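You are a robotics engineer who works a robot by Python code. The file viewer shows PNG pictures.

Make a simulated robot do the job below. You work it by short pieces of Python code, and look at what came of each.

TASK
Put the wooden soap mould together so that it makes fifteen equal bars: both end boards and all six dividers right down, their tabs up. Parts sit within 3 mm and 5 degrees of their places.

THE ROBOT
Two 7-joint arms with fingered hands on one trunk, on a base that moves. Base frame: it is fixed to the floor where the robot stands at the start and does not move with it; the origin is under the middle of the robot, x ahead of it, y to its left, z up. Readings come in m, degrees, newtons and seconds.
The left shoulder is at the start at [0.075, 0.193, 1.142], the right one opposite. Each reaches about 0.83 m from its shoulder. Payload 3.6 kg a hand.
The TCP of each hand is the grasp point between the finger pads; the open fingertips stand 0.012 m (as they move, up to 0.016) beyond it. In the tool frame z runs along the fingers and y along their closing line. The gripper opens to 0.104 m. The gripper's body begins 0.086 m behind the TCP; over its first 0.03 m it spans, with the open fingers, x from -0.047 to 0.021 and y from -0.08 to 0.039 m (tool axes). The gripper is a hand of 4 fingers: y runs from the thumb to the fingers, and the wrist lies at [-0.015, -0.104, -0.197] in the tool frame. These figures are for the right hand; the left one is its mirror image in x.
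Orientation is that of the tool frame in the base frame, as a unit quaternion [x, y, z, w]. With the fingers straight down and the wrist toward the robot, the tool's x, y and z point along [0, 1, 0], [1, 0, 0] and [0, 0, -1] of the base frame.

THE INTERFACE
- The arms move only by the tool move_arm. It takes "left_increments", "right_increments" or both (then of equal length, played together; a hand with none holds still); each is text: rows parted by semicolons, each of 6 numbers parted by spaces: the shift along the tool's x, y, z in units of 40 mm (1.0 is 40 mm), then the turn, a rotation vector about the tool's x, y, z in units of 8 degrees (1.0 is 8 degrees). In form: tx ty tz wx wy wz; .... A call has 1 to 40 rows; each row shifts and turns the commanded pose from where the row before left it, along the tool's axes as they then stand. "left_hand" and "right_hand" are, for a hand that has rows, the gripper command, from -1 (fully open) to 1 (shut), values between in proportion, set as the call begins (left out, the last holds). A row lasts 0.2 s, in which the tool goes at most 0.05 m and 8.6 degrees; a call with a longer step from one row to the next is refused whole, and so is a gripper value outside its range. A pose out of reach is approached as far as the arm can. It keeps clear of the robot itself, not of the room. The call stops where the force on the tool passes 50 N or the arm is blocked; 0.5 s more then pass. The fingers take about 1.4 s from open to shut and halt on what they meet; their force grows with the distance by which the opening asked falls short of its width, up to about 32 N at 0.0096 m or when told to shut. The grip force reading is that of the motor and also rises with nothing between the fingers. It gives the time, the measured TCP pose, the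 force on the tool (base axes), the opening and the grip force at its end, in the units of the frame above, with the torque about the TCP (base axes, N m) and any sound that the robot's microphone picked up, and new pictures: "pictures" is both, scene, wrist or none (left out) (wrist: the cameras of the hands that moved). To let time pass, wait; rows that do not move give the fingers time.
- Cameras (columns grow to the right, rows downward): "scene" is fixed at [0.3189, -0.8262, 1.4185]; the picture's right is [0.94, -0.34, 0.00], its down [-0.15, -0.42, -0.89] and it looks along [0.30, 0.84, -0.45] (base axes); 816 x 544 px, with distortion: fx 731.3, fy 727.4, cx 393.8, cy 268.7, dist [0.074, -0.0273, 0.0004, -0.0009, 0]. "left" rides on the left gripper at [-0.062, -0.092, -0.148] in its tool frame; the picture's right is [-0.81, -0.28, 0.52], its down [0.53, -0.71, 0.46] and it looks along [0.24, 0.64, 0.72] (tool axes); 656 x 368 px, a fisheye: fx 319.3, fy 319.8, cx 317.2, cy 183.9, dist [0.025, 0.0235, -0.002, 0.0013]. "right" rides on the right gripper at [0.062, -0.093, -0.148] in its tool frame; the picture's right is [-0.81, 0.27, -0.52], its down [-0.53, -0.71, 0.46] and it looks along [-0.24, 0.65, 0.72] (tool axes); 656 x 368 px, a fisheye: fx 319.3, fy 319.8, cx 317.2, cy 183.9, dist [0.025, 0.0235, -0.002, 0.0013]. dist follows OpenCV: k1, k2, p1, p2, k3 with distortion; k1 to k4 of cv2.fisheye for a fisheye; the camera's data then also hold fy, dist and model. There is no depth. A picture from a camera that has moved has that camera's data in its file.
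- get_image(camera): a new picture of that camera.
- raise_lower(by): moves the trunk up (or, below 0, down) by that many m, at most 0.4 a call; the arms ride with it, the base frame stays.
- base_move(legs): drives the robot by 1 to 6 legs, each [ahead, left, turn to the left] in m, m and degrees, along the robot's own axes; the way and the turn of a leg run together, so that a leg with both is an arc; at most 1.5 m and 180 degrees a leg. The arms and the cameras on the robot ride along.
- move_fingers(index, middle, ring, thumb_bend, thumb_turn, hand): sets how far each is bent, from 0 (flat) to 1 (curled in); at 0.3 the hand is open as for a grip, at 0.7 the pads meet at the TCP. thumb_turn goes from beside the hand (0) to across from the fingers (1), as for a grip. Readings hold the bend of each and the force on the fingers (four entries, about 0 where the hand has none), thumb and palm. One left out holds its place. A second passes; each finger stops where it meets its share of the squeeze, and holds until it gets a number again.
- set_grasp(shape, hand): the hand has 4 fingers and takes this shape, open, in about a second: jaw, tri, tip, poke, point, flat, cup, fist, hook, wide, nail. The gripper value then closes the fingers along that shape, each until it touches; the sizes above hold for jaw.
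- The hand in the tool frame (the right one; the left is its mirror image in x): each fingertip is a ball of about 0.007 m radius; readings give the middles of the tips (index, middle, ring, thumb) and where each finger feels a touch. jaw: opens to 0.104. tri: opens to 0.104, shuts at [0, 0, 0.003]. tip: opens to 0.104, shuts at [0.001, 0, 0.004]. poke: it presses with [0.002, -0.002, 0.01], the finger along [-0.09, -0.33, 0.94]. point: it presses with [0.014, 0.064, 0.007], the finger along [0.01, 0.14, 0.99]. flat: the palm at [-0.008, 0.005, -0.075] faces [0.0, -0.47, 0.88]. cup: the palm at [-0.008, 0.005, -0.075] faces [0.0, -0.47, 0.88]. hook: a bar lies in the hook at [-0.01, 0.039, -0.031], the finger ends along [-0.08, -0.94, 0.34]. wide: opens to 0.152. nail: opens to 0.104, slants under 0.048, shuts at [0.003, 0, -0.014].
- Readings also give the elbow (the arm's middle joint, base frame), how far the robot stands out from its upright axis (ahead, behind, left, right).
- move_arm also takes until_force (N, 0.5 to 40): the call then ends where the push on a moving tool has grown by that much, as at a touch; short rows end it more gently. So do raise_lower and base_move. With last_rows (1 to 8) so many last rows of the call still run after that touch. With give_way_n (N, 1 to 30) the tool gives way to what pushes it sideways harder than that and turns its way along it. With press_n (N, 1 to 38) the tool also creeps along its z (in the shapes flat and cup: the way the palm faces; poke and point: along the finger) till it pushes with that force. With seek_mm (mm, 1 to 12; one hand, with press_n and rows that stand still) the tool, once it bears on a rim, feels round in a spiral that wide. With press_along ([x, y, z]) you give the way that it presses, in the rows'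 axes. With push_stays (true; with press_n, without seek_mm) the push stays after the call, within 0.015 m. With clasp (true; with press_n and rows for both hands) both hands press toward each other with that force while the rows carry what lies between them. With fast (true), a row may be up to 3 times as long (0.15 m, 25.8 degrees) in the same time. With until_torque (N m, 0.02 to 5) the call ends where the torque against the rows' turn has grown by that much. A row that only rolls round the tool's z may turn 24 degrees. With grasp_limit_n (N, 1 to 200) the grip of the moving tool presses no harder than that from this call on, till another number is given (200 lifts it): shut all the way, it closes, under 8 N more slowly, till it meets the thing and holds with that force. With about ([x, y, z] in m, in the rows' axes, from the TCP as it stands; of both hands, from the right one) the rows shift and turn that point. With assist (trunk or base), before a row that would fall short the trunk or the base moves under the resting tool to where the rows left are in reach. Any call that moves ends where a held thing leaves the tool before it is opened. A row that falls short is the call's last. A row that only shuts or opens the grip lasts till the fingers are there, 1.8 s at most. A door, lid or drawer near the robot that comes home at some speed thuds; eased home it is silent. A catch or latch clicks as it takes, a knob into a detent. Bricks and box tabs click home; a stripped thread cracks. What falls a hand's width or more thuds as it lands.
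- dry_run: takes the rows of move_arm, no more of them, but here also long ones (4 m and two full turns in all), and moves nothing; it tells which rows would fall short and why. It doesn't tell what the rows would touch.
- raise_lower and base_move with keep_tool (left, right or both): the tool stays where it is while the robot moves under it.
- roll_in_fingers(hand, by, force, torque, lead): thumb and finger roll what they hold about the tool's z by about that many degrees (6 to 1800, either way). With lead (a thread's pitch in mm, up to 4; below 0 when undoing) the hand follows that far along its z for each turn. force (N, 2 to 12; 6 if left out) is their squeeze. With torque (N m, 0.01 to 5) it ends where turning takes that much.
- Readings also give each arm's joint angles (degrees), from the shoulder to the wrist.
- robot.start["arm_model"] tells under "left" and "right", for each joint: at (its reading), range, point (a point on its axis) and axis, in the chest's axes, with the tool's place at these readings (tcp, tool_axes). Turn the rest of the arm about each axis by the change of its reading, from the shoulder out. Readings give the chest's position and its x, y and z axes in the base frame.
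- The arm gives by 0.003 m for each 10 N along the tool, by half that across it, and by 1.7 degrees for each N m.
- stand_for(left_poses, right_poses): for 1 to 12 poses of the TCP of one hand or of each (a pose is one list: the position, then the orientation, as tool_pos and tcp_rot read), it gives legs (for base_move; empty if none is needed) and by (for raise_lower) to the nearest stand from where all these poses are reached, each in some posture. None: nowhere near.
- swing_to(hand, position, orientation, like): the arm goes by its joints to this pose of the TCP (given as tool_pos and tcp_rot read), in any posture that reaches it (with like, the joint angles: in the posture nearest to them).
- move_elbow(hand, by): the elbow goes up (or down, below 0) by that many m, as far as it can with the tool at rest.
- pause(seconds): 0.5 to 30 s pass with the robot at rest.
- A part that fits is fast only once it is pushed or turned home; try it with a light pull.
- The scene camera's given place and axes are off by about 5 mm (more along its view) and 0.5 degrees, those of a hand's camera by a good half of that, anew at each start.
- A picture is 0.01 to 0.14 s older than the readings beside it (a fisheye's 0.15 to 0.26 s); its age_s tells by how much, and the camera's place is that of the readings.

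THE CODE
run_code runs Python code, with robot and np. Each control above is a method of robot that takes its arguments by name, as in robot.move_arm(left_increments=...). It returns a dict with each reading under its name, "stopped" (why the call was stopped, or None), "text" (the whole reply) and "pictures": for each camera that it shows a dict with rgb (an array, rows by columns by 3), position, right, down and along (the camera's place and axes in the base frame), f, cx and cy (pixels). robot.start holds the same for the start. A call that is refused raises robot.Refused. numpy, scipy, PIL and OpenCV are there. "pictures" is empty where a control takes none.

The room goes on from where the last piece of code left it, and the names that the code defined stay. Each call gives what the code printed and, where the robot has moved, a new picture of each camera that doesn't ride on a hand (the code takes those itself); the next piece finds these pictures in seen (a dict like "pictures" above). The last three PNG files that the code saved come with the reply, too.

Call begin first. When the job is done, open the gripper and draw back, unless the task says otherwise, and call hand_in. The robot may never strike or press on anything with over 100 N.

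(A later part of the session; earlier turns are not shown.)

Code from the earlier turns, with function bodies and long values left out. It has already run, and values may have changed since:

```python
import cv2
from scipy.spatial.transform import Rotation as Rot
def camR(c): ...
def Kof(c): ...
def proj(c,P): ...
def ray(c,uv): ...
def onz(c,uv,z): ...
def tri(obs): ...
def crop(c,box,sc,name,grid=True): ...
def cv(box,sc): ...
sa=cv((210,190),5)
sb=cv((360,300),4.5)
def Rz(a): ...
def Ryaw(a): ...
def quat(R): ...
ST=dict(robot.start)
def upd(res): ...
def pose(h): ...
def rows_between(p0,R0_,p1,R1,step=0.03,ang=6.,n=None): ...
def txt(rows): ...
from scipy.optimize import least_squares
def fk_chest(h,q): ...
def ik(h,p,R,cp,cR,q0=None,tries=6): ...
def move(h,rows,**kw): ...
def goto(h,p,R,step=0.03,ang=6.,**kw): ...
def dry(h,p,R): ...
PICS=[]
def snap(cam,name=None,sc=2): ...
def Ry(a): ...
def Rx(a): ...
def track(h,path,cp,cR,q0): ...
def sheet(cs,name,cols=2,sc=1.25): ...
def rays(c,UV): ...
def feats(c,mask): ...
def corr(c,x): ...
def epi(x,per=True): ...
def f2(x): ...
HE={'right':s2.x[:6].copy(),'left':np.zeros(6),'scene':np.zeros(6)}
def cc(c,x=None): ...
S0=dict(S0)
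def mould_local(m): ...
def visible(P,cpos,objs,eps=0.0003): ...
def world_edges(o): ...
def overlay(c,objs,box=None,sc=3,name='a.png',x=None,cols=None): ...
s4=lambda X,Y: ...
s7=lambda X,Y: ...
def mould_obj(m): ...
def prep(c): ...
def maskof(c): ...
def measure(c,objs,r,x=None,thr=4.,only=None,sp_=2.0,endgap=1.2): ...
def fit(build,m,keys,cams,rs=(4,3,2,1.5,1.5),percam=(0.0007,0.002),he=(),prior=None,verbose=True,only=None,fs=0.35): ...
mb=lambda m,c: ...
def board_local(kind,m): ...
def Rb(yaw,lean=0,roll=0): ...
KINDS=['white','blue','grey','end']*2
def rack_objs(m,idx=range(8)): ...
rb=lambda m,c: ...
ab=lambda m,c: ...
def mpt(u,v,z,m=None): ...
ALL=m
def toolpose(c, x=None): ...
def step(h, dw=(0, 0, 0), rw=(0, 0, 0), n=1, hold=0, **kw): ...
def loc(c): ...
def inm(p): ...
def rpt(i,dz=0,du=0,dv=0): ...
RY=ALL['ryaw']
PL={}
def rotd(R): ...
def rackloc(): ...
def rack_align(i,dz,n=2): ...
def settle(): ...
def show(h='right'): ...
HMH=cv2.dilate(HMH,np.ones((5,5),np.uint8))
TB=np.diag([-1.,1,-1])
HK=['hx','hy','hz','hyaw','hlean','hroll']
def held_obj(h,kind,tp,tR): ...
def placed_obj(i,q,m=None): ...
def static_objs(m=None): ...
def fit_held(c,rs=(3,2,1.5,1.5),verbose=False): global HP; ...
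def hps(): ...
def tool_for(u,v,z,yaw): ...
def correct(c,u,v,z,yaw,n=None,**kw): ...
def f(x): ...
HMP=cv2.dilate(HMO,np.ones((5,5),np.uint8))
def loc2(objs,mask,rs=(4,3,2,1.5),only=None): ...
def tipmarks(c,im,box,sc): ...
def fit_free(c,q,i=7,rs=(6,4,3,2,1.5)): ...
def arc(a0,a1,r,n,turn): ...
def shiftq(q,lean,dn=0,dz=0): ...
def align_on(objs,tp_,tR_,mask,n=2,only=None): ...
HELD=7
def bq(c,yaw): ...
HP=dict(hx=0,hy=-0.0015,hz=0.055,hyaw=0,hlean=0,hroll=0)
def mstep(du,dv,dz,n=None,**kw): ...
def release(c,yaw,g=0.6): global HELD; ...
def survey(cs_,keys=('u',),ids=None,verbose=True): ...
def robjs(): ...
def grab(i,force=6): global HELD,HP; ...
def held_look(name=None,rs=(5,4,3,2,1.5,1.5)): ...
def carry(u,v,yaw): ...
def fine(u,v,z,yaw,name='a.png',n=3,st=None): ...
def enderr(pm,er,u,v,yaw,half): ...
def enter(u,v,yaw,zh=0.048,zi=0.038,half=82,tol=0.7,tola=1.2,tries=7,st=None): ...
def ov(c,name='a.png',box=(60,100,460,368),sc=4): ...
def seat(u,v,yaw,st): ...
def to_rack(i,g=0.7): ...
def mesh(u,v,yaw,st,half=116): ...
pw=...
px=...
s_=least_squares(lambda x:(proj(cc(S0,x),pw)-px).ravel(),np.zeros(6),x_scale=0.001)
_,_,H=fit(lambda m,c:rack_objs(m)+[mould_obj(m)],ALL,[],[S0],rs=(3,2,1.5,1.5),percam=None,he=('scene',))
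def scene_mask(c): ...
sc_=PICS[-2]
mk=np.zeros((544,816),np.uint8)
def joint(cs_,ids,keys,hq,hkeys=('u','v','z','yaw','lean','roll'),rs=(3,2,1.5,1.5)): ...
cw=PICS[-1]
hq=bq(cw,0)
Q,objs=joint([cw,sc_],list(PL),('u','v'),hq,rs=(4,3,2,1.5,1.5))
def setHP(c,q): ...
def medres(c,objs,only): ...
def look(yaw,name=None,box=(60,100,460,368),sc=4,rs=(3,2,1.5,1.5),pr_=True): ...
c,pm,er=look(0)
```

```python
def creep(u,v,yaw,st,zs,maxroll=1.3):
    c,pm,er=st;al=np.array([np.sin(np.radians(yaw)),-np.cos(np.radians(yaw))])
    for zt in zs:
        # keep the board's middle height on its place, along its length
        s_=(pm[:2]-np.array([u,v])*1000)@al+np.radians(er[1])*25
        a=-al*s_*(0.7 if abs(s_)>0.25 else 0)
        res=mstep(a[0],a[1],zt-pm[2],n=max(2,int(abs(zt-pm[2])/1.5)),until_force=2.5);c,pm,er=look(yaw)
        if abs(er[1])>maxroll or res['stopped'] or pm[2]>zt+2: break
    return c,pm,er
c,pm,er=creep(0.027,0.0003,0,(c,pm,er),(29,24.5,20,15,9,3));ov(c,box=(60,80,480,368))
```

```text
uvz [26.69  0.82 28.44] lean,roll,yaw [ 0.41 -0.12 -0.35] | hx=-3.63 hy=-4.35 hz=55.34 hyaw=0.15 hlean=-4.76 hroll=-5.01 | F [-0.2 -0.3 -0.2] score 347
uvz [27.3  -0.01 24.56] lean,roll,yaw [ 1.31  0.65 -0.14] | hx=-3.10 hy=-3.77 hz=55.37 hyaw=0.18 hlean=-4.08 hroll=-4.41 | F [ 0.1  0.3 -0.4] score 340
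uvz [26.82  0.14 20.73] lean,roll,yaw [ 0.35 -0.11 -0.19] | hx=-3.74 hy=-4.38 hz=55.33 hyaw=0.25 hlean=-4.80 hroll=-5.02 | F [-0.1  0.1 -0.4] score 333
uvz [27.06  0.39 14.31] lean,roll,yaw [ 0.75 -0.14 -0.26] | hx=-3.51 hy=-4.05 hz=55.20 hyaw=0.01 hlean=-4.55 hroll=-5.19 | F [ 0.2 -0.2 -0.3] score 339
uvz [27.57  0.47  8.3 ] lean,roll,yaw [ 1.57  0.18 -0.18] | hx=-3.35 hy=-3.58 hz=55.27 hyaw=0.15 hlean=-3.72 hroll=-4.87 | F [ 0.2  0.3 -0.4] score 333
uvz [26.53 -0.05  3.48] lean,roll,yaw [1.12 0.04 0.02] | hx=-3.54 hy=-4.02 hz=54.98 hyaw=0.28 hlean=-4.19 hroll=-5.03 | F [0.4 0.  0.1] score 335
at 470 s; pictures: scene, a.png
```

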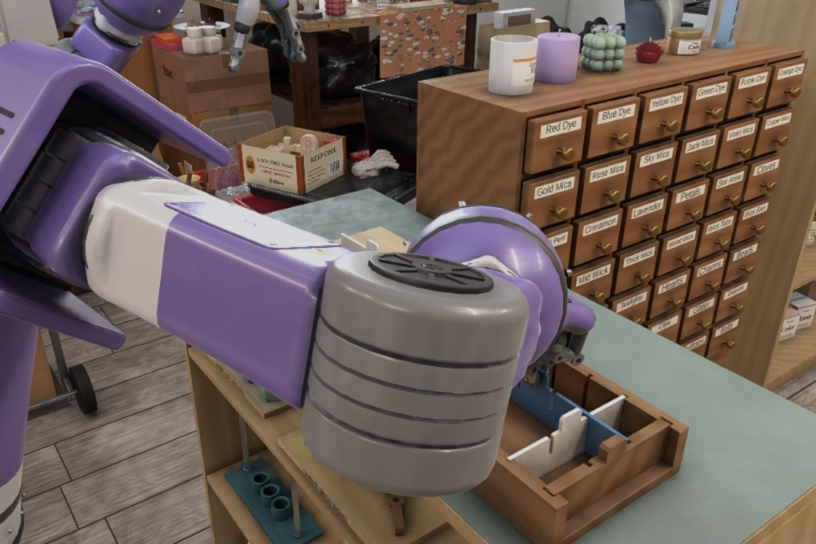

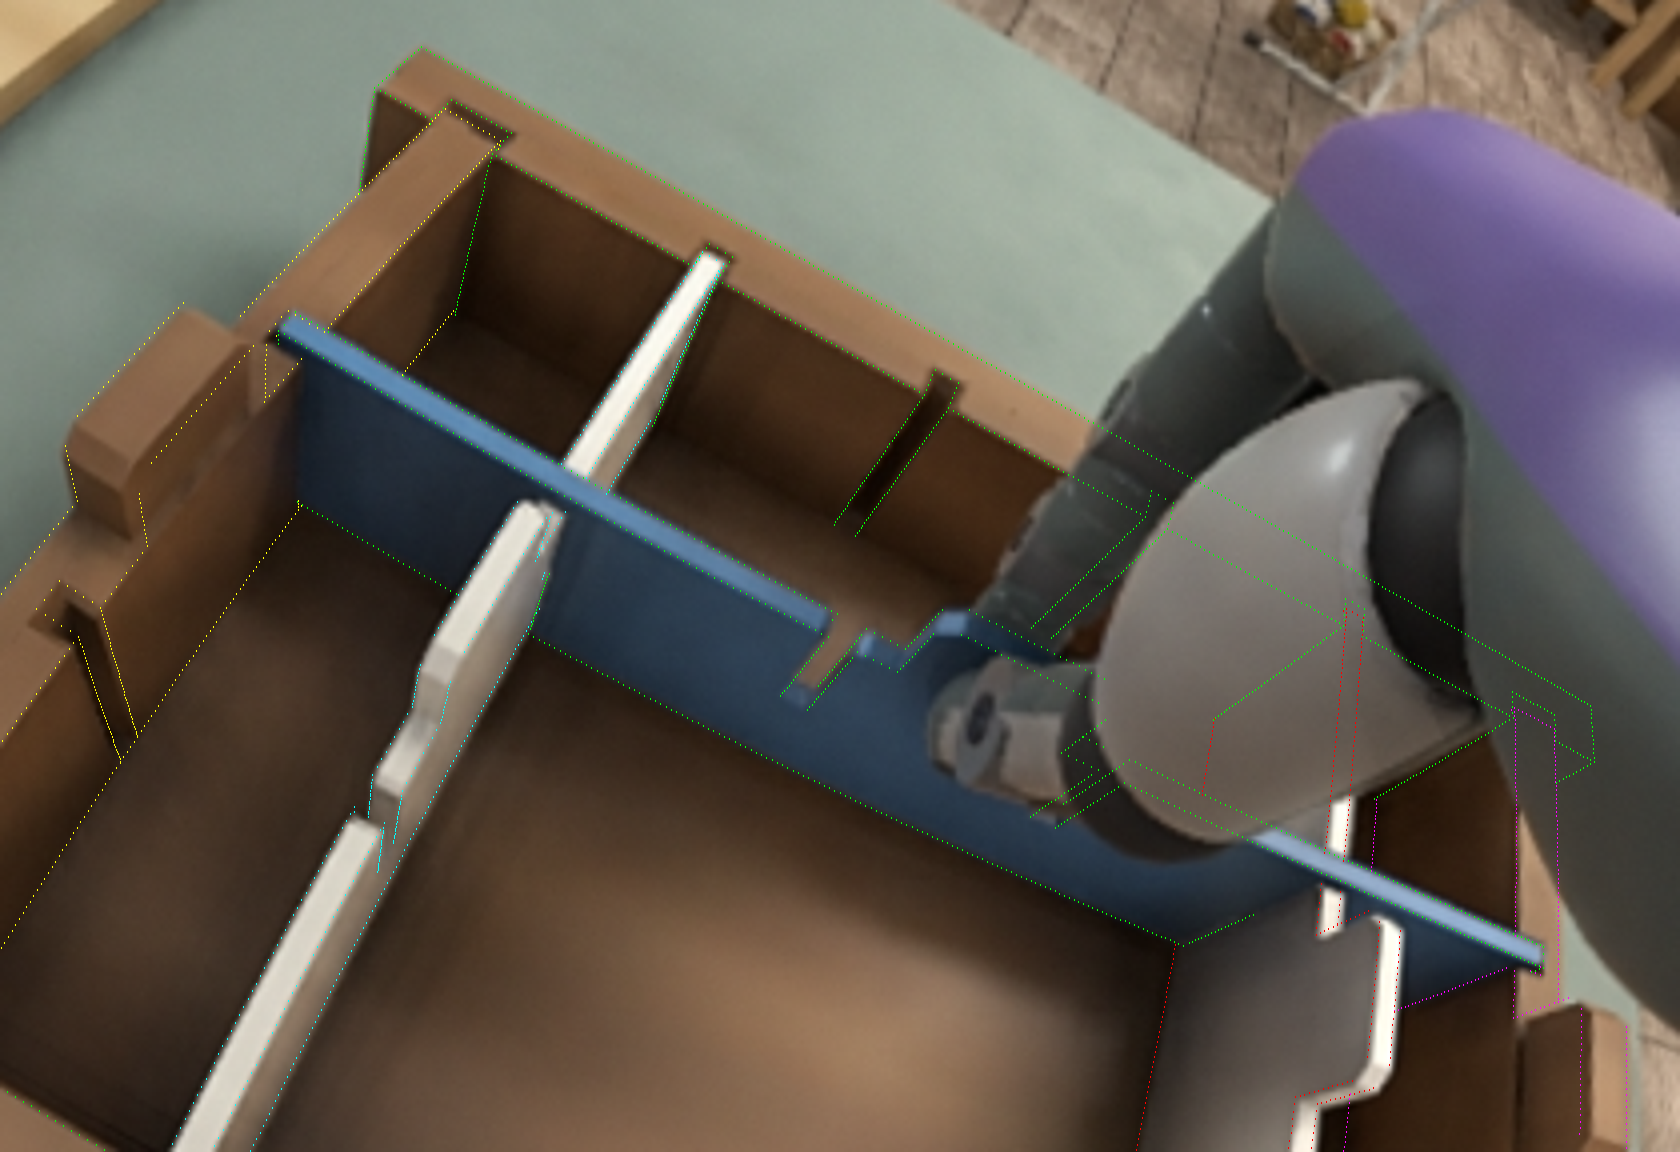

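```python
res=mstep(0.3,0,-pm[2]-1.5,n=8,until_force=2.2);c,pm,er=look(0)
if pm[2]<1.6:
    release(c,0,0.7)
    goto('right',mpt(0.0,-0.11,0.11),Ryaw(45));c1,_=loc2(static_objs(),HMP,only=[0])
    goto('right',mpt(0.02,-0.11,0.11),Ryaw(10));c2,_=loc2(static_objs(),HMP,only=[0])
    goto('right',mpt(0.02,-0.0,0.11),Ryaw(20));c3,_=loc2(static_objs(),HMP,only=[0])
    r_=survey([c1,c2,c3],('u','v','z','yaw','lean'));PL.update(r_)
    ov(c1,box=(0,0,400,368))
```

```text
STOPPED: stopped in row 8 (right hand): the force on the tool changed by as much as was asked; the commanded pose now lies on the row's line, as far along as the tool got
uvz [26.61 -0.12  0.72] lean,roll,yaw [ 0.81 -0.03  0.15] | hx=-3.71 hy=-4.35 hz=54.83 hyaw=0.39 hlean=-4.53 hroll=-5.11 | F [ 0.  -0.3  0.7] score 325
u_7=-0.80(0.12), v_7=-119.63(0.11), z_7=0.07(0.30), yaw_7=-89.90(0.08), lean_7=0.32(0.13), u_3=-1.04(0.09), v_3=118.91(0.13), z_3=0.38(0.18), yaw_3=89.99(0.05), lean_3=0.31(0.13), u_6=-0.82(0.08), v_6=69.35(0.08), z_6=0.72(0.17), yaw_6=90.09(0.04), lean_6=0.32(0.07), u_2=-0.67(0.17), v_2=-68.91(0.07), z_2=0.51(0.24), yaw_2=90.00(0.04), lean_2=0.07(0.07), u_5=26.87(0.11), v_5=-0.07(0.09), z_5=0.23(0.27), yaw_5=0.09(0.03), lean_5=-0.00(0.09)
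n [2212, 1719, 1476] med [0.12, 0.11, 0.11]
at 483 s; pictures: scene, a.png
```

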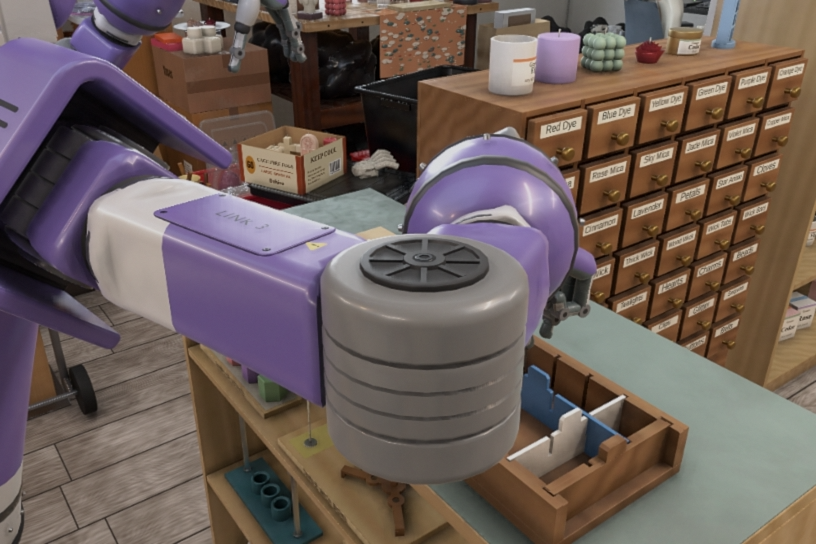

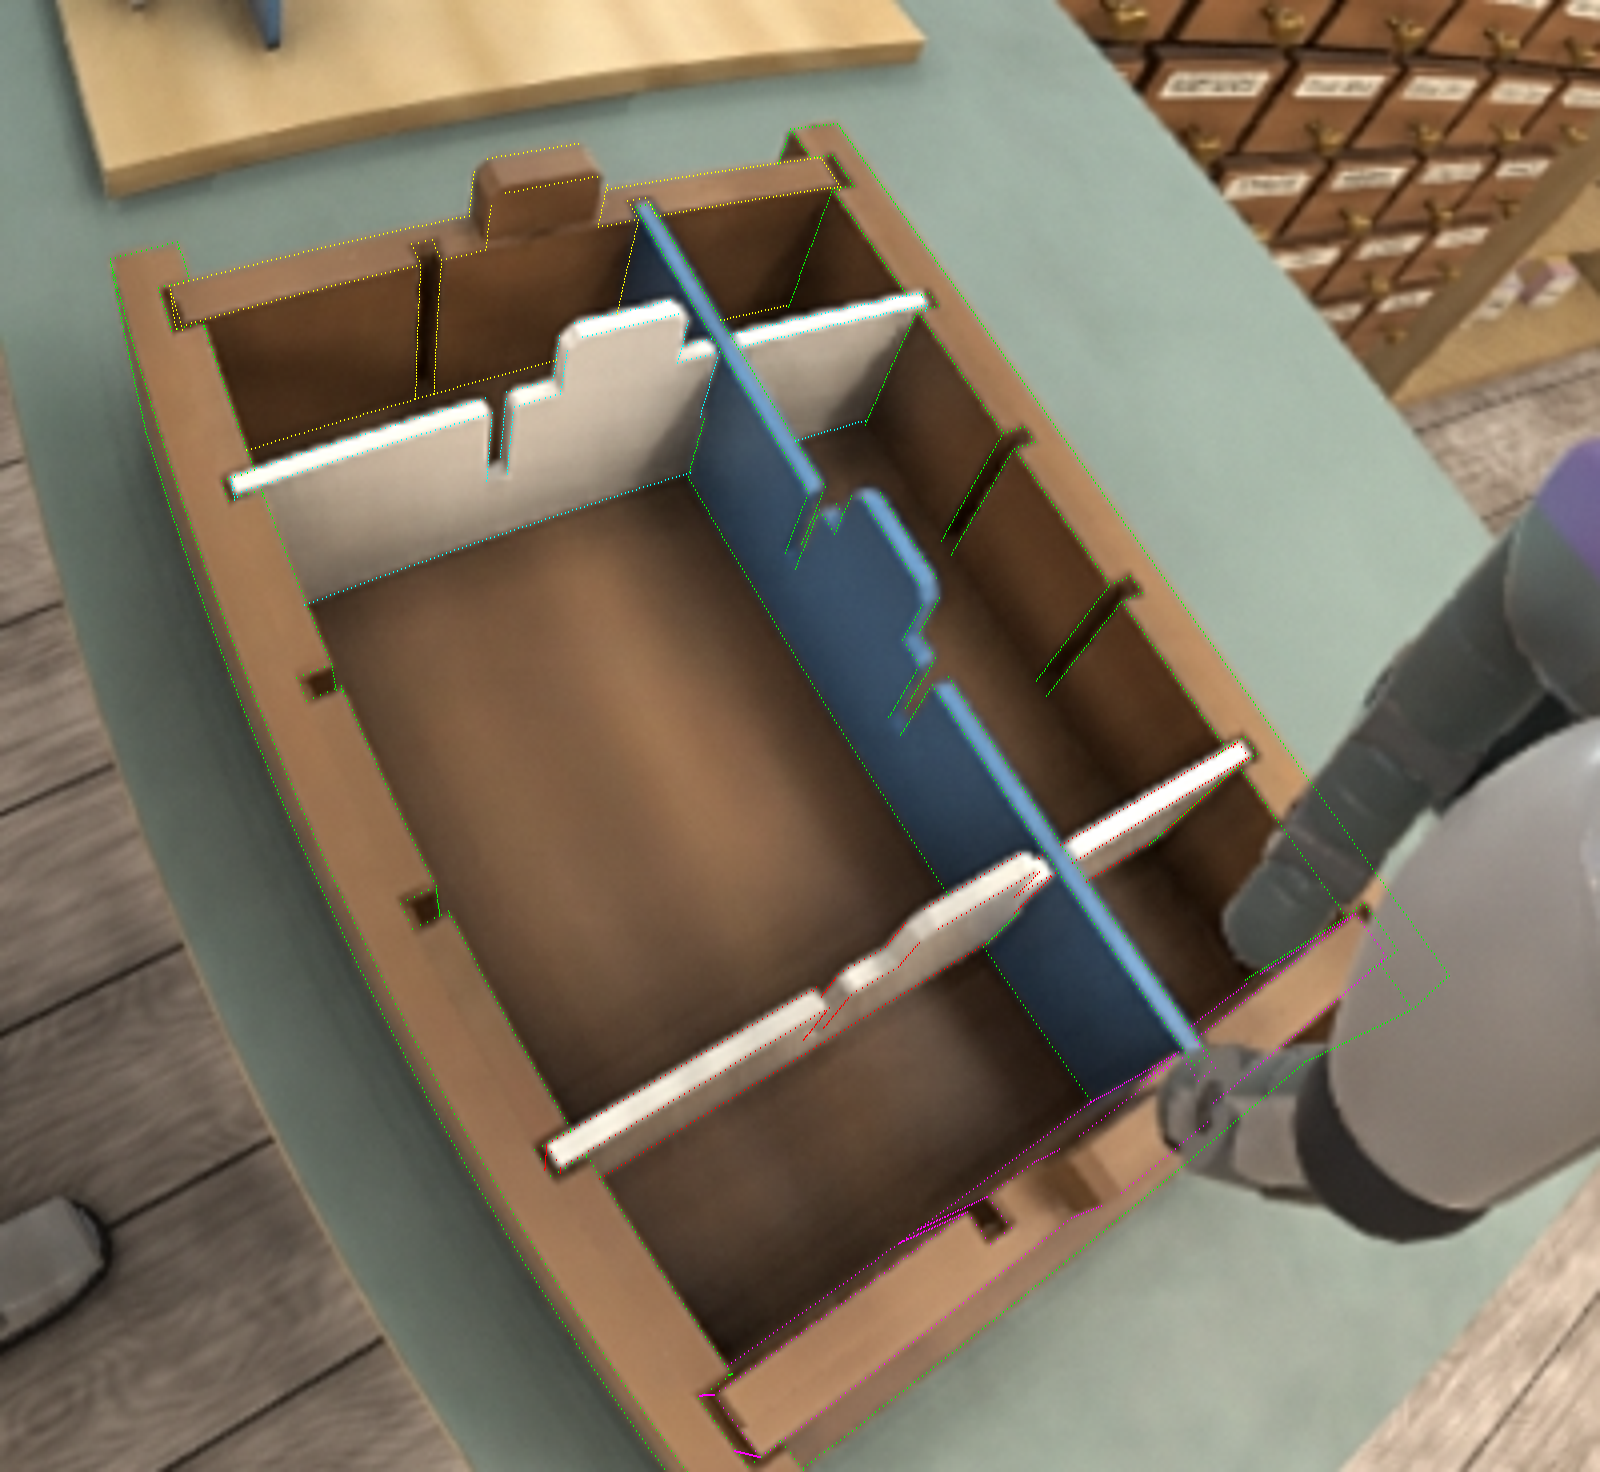

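```python
for i in PL: PL[i].update(z=0,roll=0)
print(dry('right',rpt(1,0.115,0,-0.05),Ryaw(RY)))
c=to_rack(1);print(ST['right_joint angles'])
if grab(1):
    res=step('right',(0,0,0.006),n=3,until_force=3);held_look();settle();settle();held_look('b.png')
```

```text
every row is in reach
right fingertips at the last pose, as now bent (base frame): [[0.55, 0.037, 1.003], [0.534, 0.024, 1.055], [0.536, 0.007, 1.063], [0.52, 0.028, 1.004]]
err [ 1.1  0.7 -3. ] [ 0.23  0.01 -0.13]
err [-0.4  0.1 -0.6] [-0.23  0.16 -0.13]
err [-0.1  0.1  0.3] [ 0.06 -0.46 -0.12]
[108.2, 15.8, -91.9, 119.7, 47.2, -103.0, 107.8]
tcp rel [ 0.9  0.1 56.3]
pos [0.5215, 0.0792, 0.9478] F [-0.1, -0.1, -0.5] M [0.0, 0.0, -0.02] w 0.0156 gf 0.1 ff [0.0, 0.1, 0.0, 0.1, 0.0, 0.0] tips [[-0.0007, 0.0151, 0.0036], [-0.0078, -0.0046, -0.0486], [-0.0256, -0.0067, -0.0558], [-0.0005, -0.0153, 0.0034]]
[[0.0013, 0.0019, 0.0034], None, None, [-0.0001, -0.0015, 0.0029]]
pos [0.5216, 0.0792, 0.9478] F [-0.2, 0.2, -0.5] M [-0.01, 0.01, 0.03] w 0.0 gf 6.2 ff [6.3, 0.0, 0.0, 0.0, 6.2, 0.0] tips [[0.0004, 0.0057, 0.0043], [-0.0072, -0.0026, -0.0584], [-0.0251, -0.004, -0.0652], [-0.0002, -0.0081, 0.0033]]
496.6 hx=-0.28 hy=-1.50 hz=56.52 hyaw=2.18 hlean=-0.89 hroll=0.06 [6.3, 0.0, 0.0, 0.1, 6.1, 0.0] [[0.0017, 0.0023, 0.0043], None, None, [-0.0001, -0.0021, 0.0026]]
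498.4 hx=-0.47 hy=-1.51 hz=56.05 hyaw=2.17 hlean=-0.92 hroll=-0.28 [6.2, 0.0, 0.0, 0.0, 6.1, 0.0] [[0.0007, 0.0016, 0.0042], None, None, [-0.0001, -0.0021, 0.0034]]
at 498 s; pictures: scene, b.png
```

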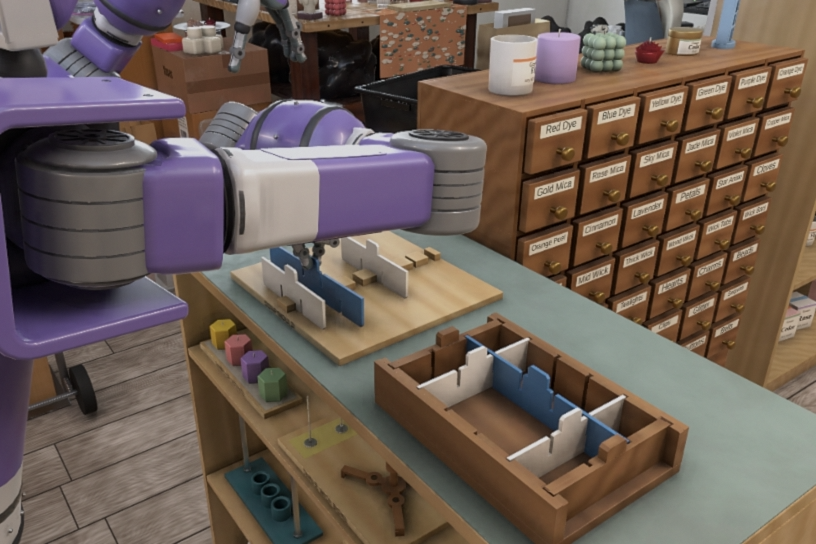

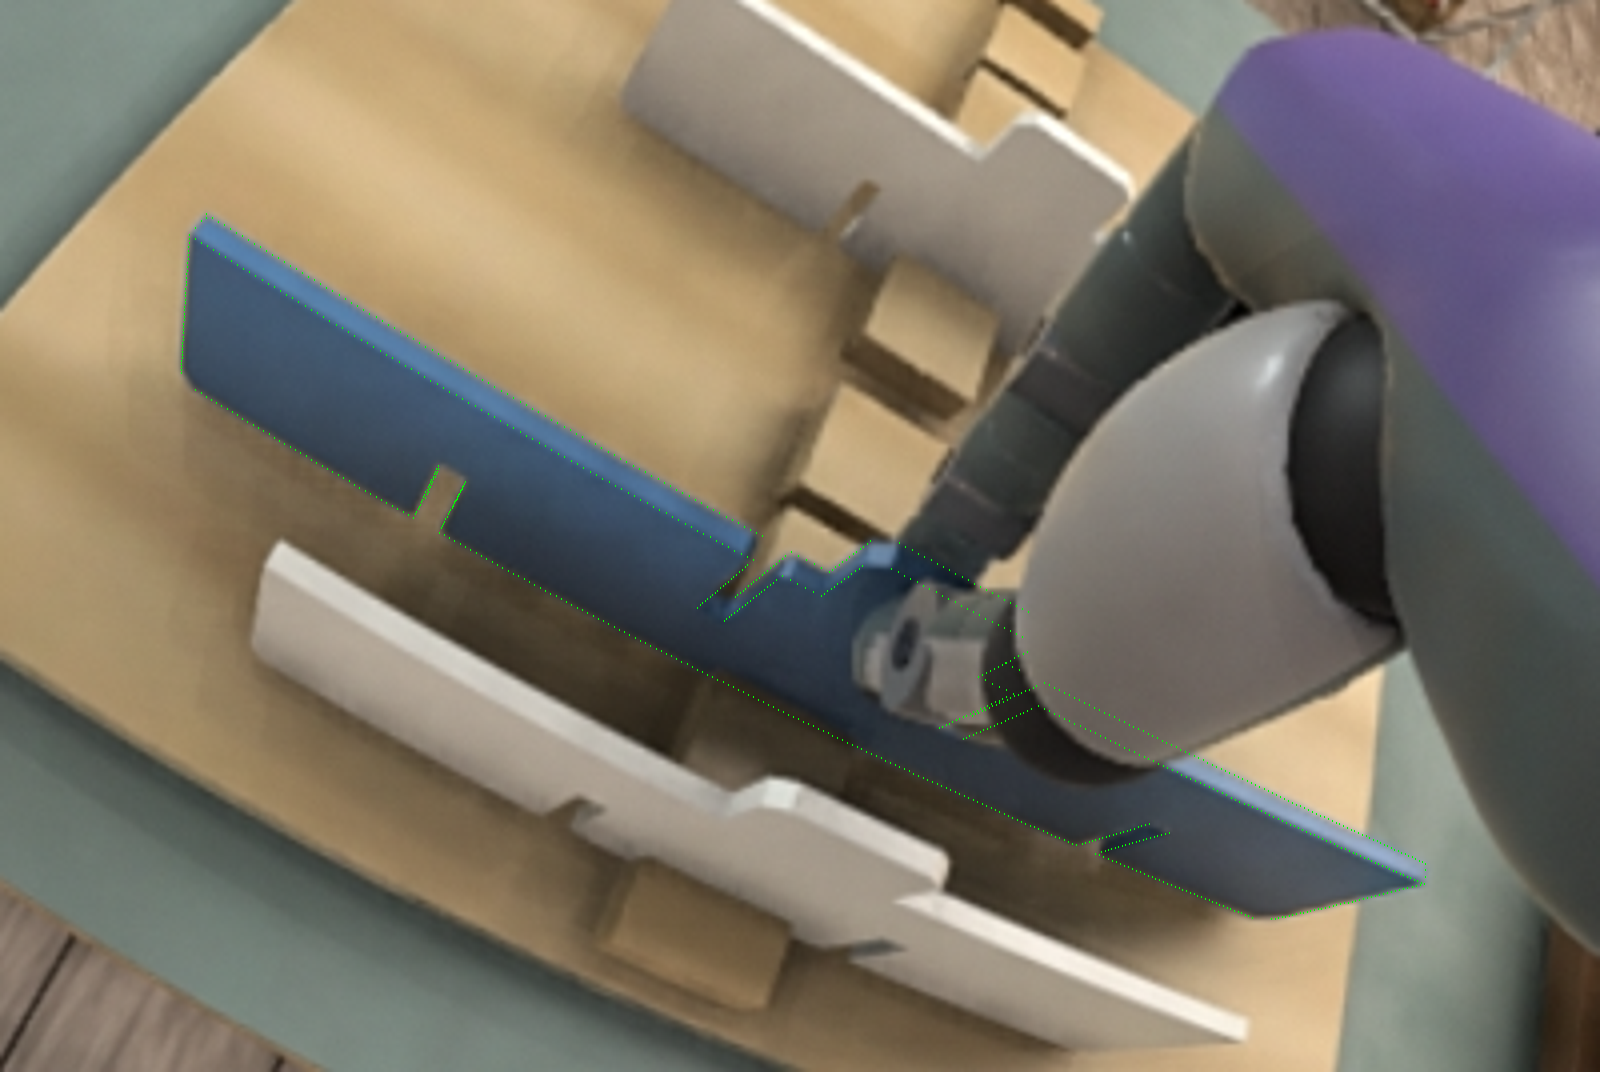

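```python
res=step('right',(0,0,0.014),n=5,until_force=3)
st=carry(-0.0276,0.0001,0)
c,pm,er=enter(-0.0276,0.0001,0,zi=0.039,half=116,tol=0.8,tola=0.6,tries=9,st=st);ov(c,box=(60,80,480,368))
```

```text
502.5 hx=-0.11 hy=-4.91 hz=55.73 hyaw=2.32 hlean=-4.02 hroll=-0.07 [5.8, 0.0, 0.0, 0.0, 5.8, 0.0] [[0.0009, 0.0011, 0.0035], None, None, [0.0009, -0.003, 0.0033]]
right hand would fall short: row 7, 8, 9, 10, 11, 12, 13 (row 7: joint 4 at its end (1 is at the shoulder); short by 0.026 m and 0.0 degrees; another posture of the arm reaches the last pose; with assist the robot looks for a place from which the rows are in reach)
right fingertips at the last pose, as now bent (base frame): [[0.639, -0.281, 1.025], [0.63, -0.293, 1.087], [0.631, -0.31, 1.094], [0.626, -0.285, 1.025]]
uvz [-37.19 380.53  79.19] lean,roll,yaw [-3.77 -0.06  3.39] | hx=-0.11 hy=-4.96 hz=55.61 hyaw=2.31 hlean=-4.02 hroll=-0.06 | F [-0.1 -0.2 -0.4] score 369
uvz [-24.79 194.79  64.56] lean,roll,yaw [ 0.8   0.24 -1.71] | hx=0.63 hy=-2.11 hz=56.28 hyaw=-0.87 hlean=-1.24 hroll=0.25 | F [-0.3 -0.1 -0.3] score 359
uvz [-22.35 179.08  62.67] lean,roll,yaw [-0.6   0.08  0.96] | hx=0.27 hy=-2.59 hz=56.24 hyaw=1.75 hlean=-1.92 hroll=0.32 | F [-0.4  0.3 -0. ] score 367
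uvz [-20.86 159.22  60.69] lean,roll,yaw [-1.05 -0.4   0.87] | hx=0.38 hy=-2.60 hz=56.32 hyaw=1.73 hlean=-2.00 hroll=0.32 | F [ 0.1 -0.3  0.1] score 365
uvz [-18.16 144.5   60.27] lean,roll,yaw [-1.39 -0.2   0.96] | hx=0.32 hy=-2.60 hz=56.38 hyaw=1.77 hlean=-2.04 hroll=0.26 | F [-0.3 -0.  -0.7] score 368
uvz [-16.95 133.07  60.02] lean,roll,yaw [-1.41 -0.1   1.04] | hx=0.27 hy=-2.66 hz=56.30 hyaw=1.82 hlean=-2.05 hroll=0.31 | F [-0.4 -0.  -0.6] score 372
uvz [-16.89 117.75  58.13] lean,roll,yaw [-1.8   0.02  0.07] | hx=0.48 hy=-3.05 hz=56.22 hyaw=0.83 hlean=-2.47 hroll=0.33 | F [ 0.   0.1 -0.3] score 367
uvz [-16.97  99.31  56.72] lean,roll,yaw [-2.79  0.41  0.22] | hx=0.90 hy=-3.80 hz=56.30 hyaw=1.04 hlean=-3.37 hroll=0.84 | F [-0.4 -0.2 -0.5] score 375
uvz [-17.52  78.83  55.2 ] lean,roll,yaw [-2.19  0.4   0.4 ] | hx=0.64 hy=-3.28 hz=56.26 hyaw=0.99 hlean=-2.79 hroll=0.58 | F [-0.2  0.1 -0.3] score 371
STOPPED: stopped in row 11 (right hand): the force on the tool changed by as much as was asked; the commanded pose now lies on the row's line, as far along as the tool got
uvz [-17.89  46.73  48.07] lean,roll,yaw [-0.67  5.3   1.92] | hx=3.32 hy=-1.34 hz=60.16 hyaw=3.15 hlean=-2.30 hroll=5.84 | F [-0.1  0.2 -0.3] score 311
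not entered
at 532 s; pictures: scene, a.png
```

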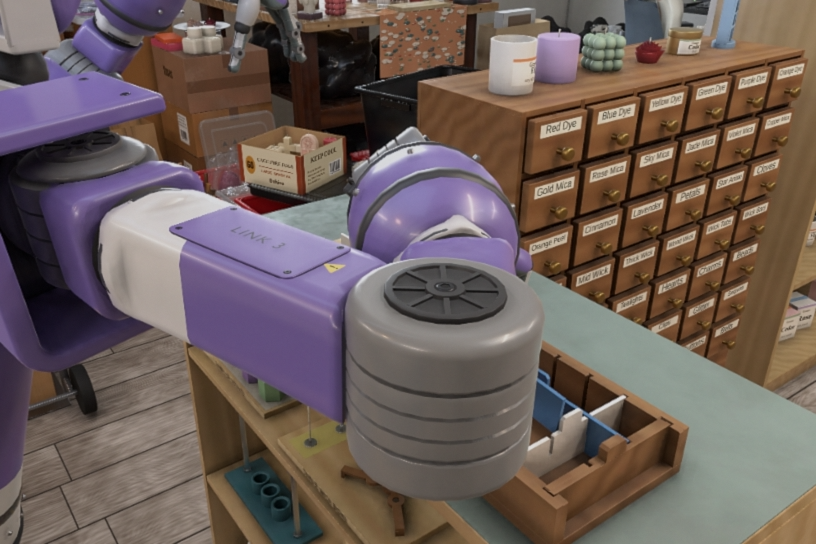

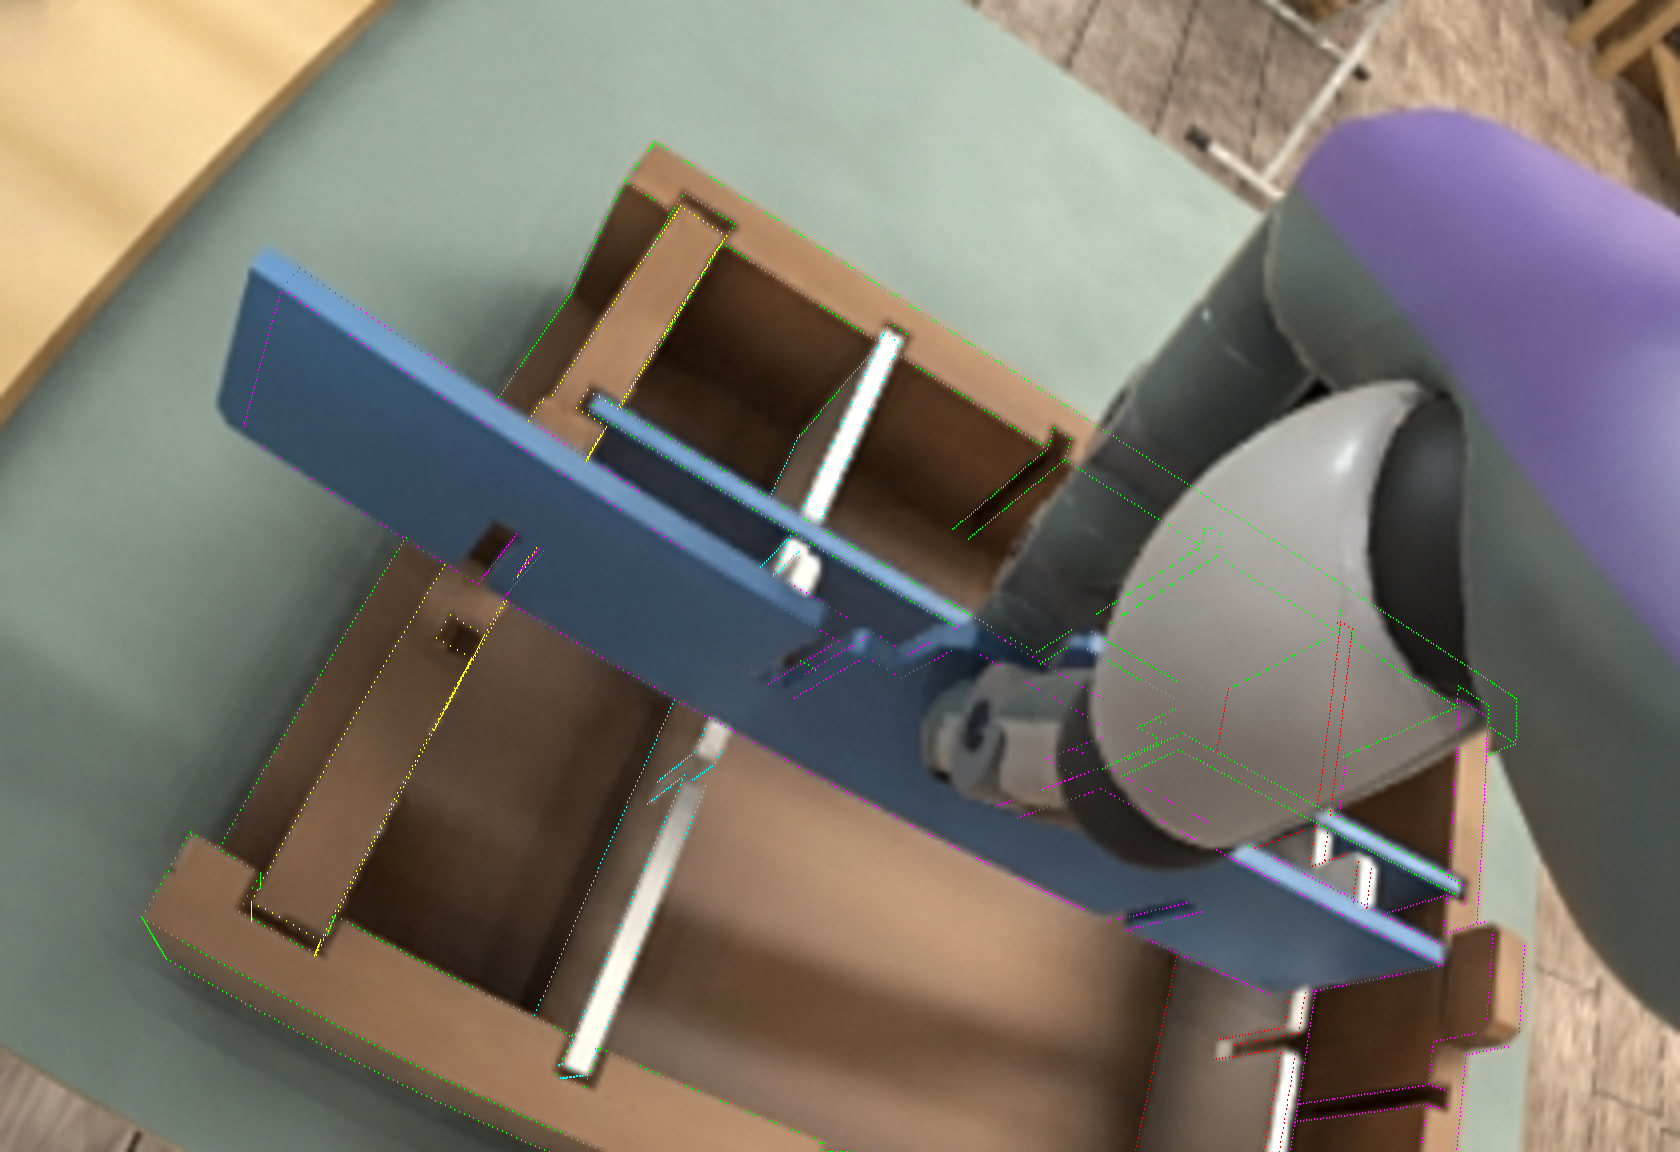

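```python
print(ST['right_joint angles'],ST['trunk travel left (down, up)']);show()
res=upd(robot.raise_lower(by=0.035,until_force=3));print(res['stopped'],ST['trunk travel left (down, up)']);settle();show()
HP.update(hx=0.008,hz=0.055,hroll=8)
c,pm,er=look(0,rs=(6,4,3,2,1.5));ov(c,box=(60,80,480,368))
```

```text
[119.0, 90.6, -95.6, 144.1, 52.6, -73.5, 69.3] [-0.434, 0.102]
pos [0.6283, -0.2384, 1.0023] F [-1.2, 0.3, -0.1] M [-0.01, -0.01, 0.02] w 0.0 gf 6.2 ff [6.3, 0.0, 0.0, 0.0, 6.4, 0.1] tips [[0.0022, 0.0062, 0.0042], [-0.0082, -0.0019, -0.0584], [-0.0253, -0.0036, -0.0663], [0.0006, -0.0088, 0.0027]]
None [-0.469, 0.067]
pos [0.6287, -0.2382, 1.0376] F [0.5, -0.9, -0.9] M [-0.01, -0.01, -0.04] w 0.0 gf 5.9 ff [6.0, 0.0, 0.0, 0.0, 6.1, 0.0] tips [[0.0022, 0.0062, 0.0042], [-0.0082, -0.0019, -0.0584], [-0.0253, -0.0036, -0.0663], [-0.0009, -0.0077, 0.0025]]
uvz [-21.45  47.18  90.37] lean,roll,yaw [-3.99  4.22  4.41] | hx=3.69 hy=-4.52 hz=52.87 hyaw=5.78 hlean=-5.68 hroll=5.02 | F [ 0.1 -0.1 -0.2] score 125
at 536 s; pictures: scene, a.png
```

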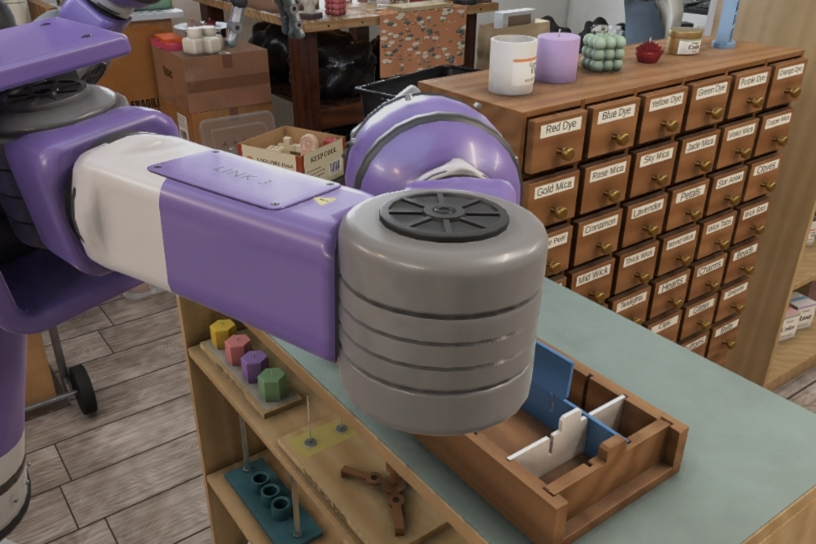

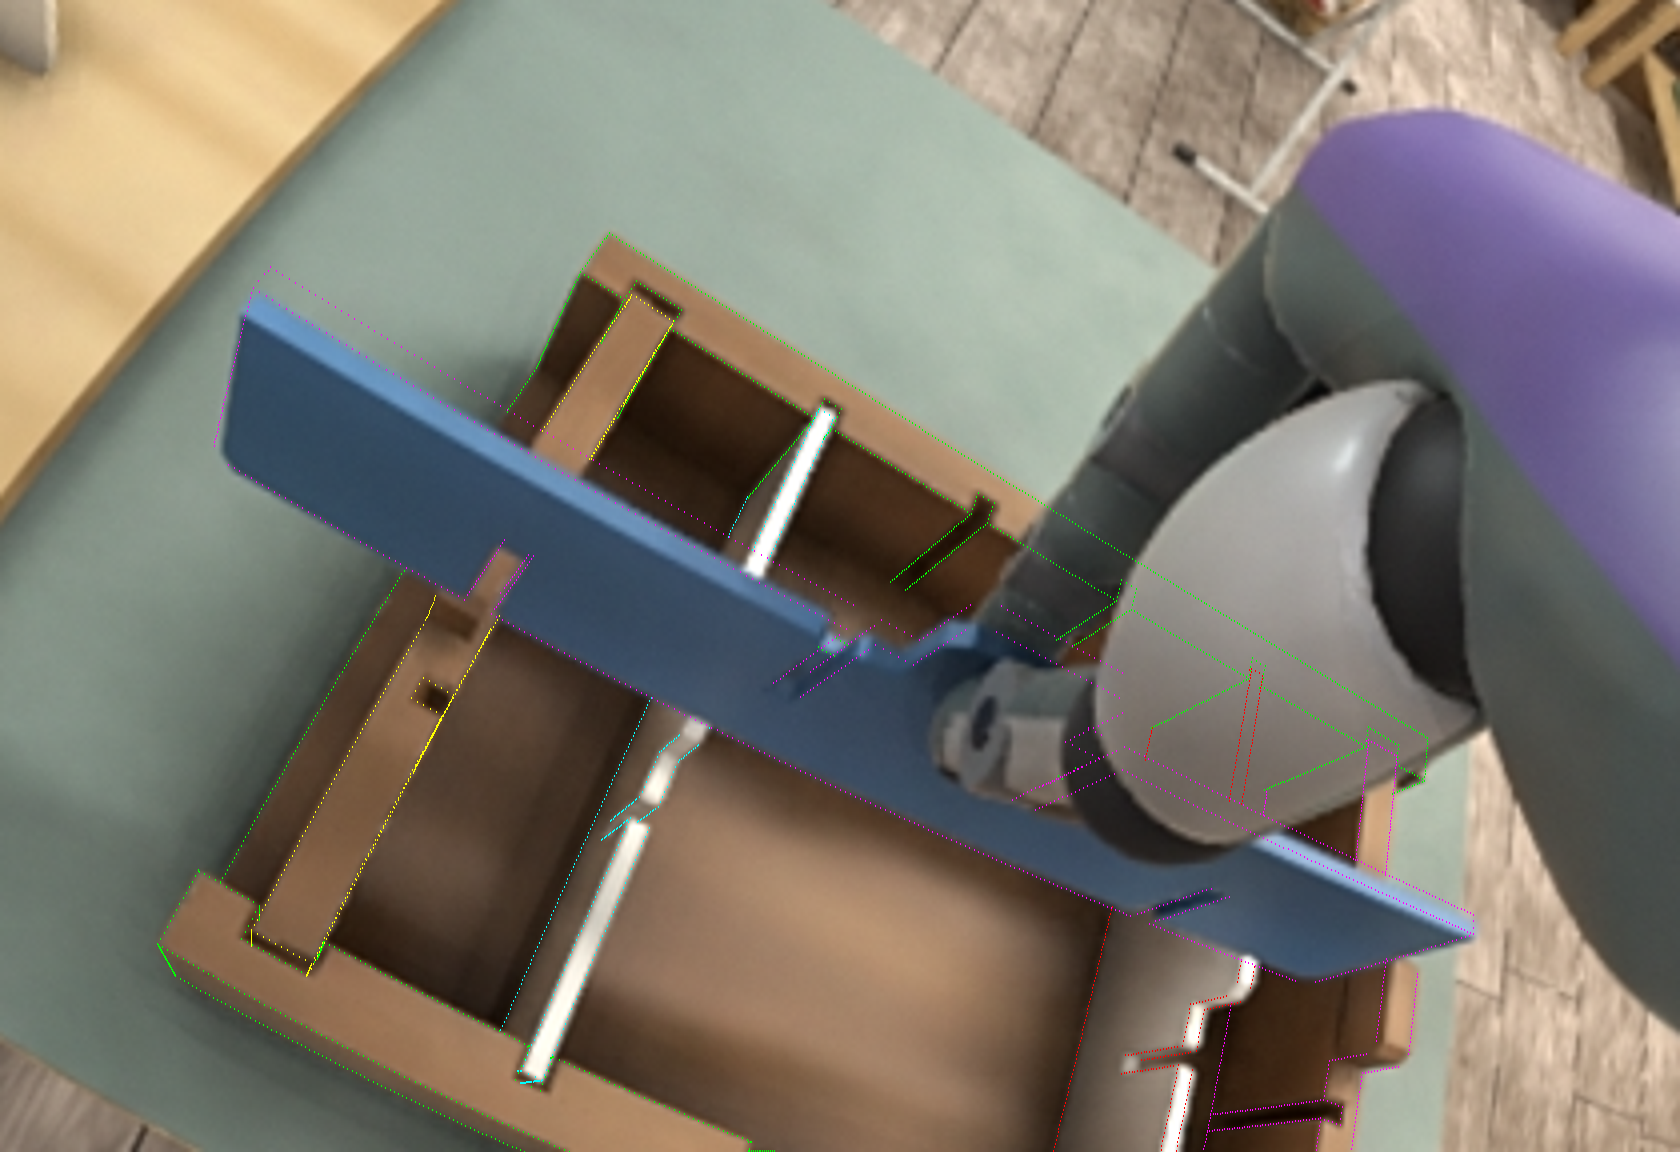

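```python
HP.update(hx=0.002,hy=-0.004,hz=0.056,hyaw=5,hlean=-3.5,hroll=2)
c,pm,er=look(0,rs=(4,3,2,1.5))
res=upd(robot.base_move(legs=[[-0.05,0,0]],keep_tool='right'));print(res['stopped'],ST['robot x, y, heading'],ST['right_joint angles']);show()
c,pm,er=look(0);ov(c,box=(60,80,480,368));print(c['dx'][:3]*1000)
for z in (0.079,0.0):
    pt,Rt=tool_for(-0.0276,0.0001,z,0);print(dry('right',pt,Rt))
```

```text
uvz [-19.95  46.83  87.33] lean,roll,yaw [-0.62  2.56  3.94] | hx=3.36 hy=-3.11 hz=55.94 hyaw=5.14 hlean=-2.41 hroll=3.19 | F [ 0.2  0.4 -0.3] score 344
None [0.1016, -0.1572, 25.3] [117.0, 80.8, -98.9, 131.8, 53.0, -70.5, 68.3]
pos [0.6288, -0.2387, 1.0376] F [-0.4, 0.2, 0.3] M [-0.01, 0.0, 0.0] w 0.0 gf 6.2 ff [6.0, 0.1, 0.1, 0.0, 5.9, 0.0] tips [[0.0022, 0.0062, 0.0042], [-0.0082, -0.0019, -0.0584], [-0.0253, -0.0036, -0.0663], [-0.0009, -0.0077, 0.0025]]
uvz [-19.27  47.02  87.08] lean,roll,yaw [-0.62  2.54  3.67] | hx=3.41 hy=-3.15 hz=55.90 hyaw=4.86 hlean=-2.43 hroll=3.13 | F [ 0.1 -0.1 -0.3] score 357
[1.1353 0.0687 0.1218]
every row is in reach
right fingertips at the last pose, as now bent (base frame): [[0.638, -0.281, 1.026], [0.629, -0.29, 1.089], [0.63, -0.307, 1.097], [0.625, -0.285, 1.026]]
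every row is in reach
right fingertips at the last pose, as now bent (base frame): [[0.638, -0.281, 0.947], [0.629, -0.29, 1.01], [0.63, -0.307, 1.018], [0.625, -0.285, 0.947]]
at 539 s; pictures: scene, a.png
```

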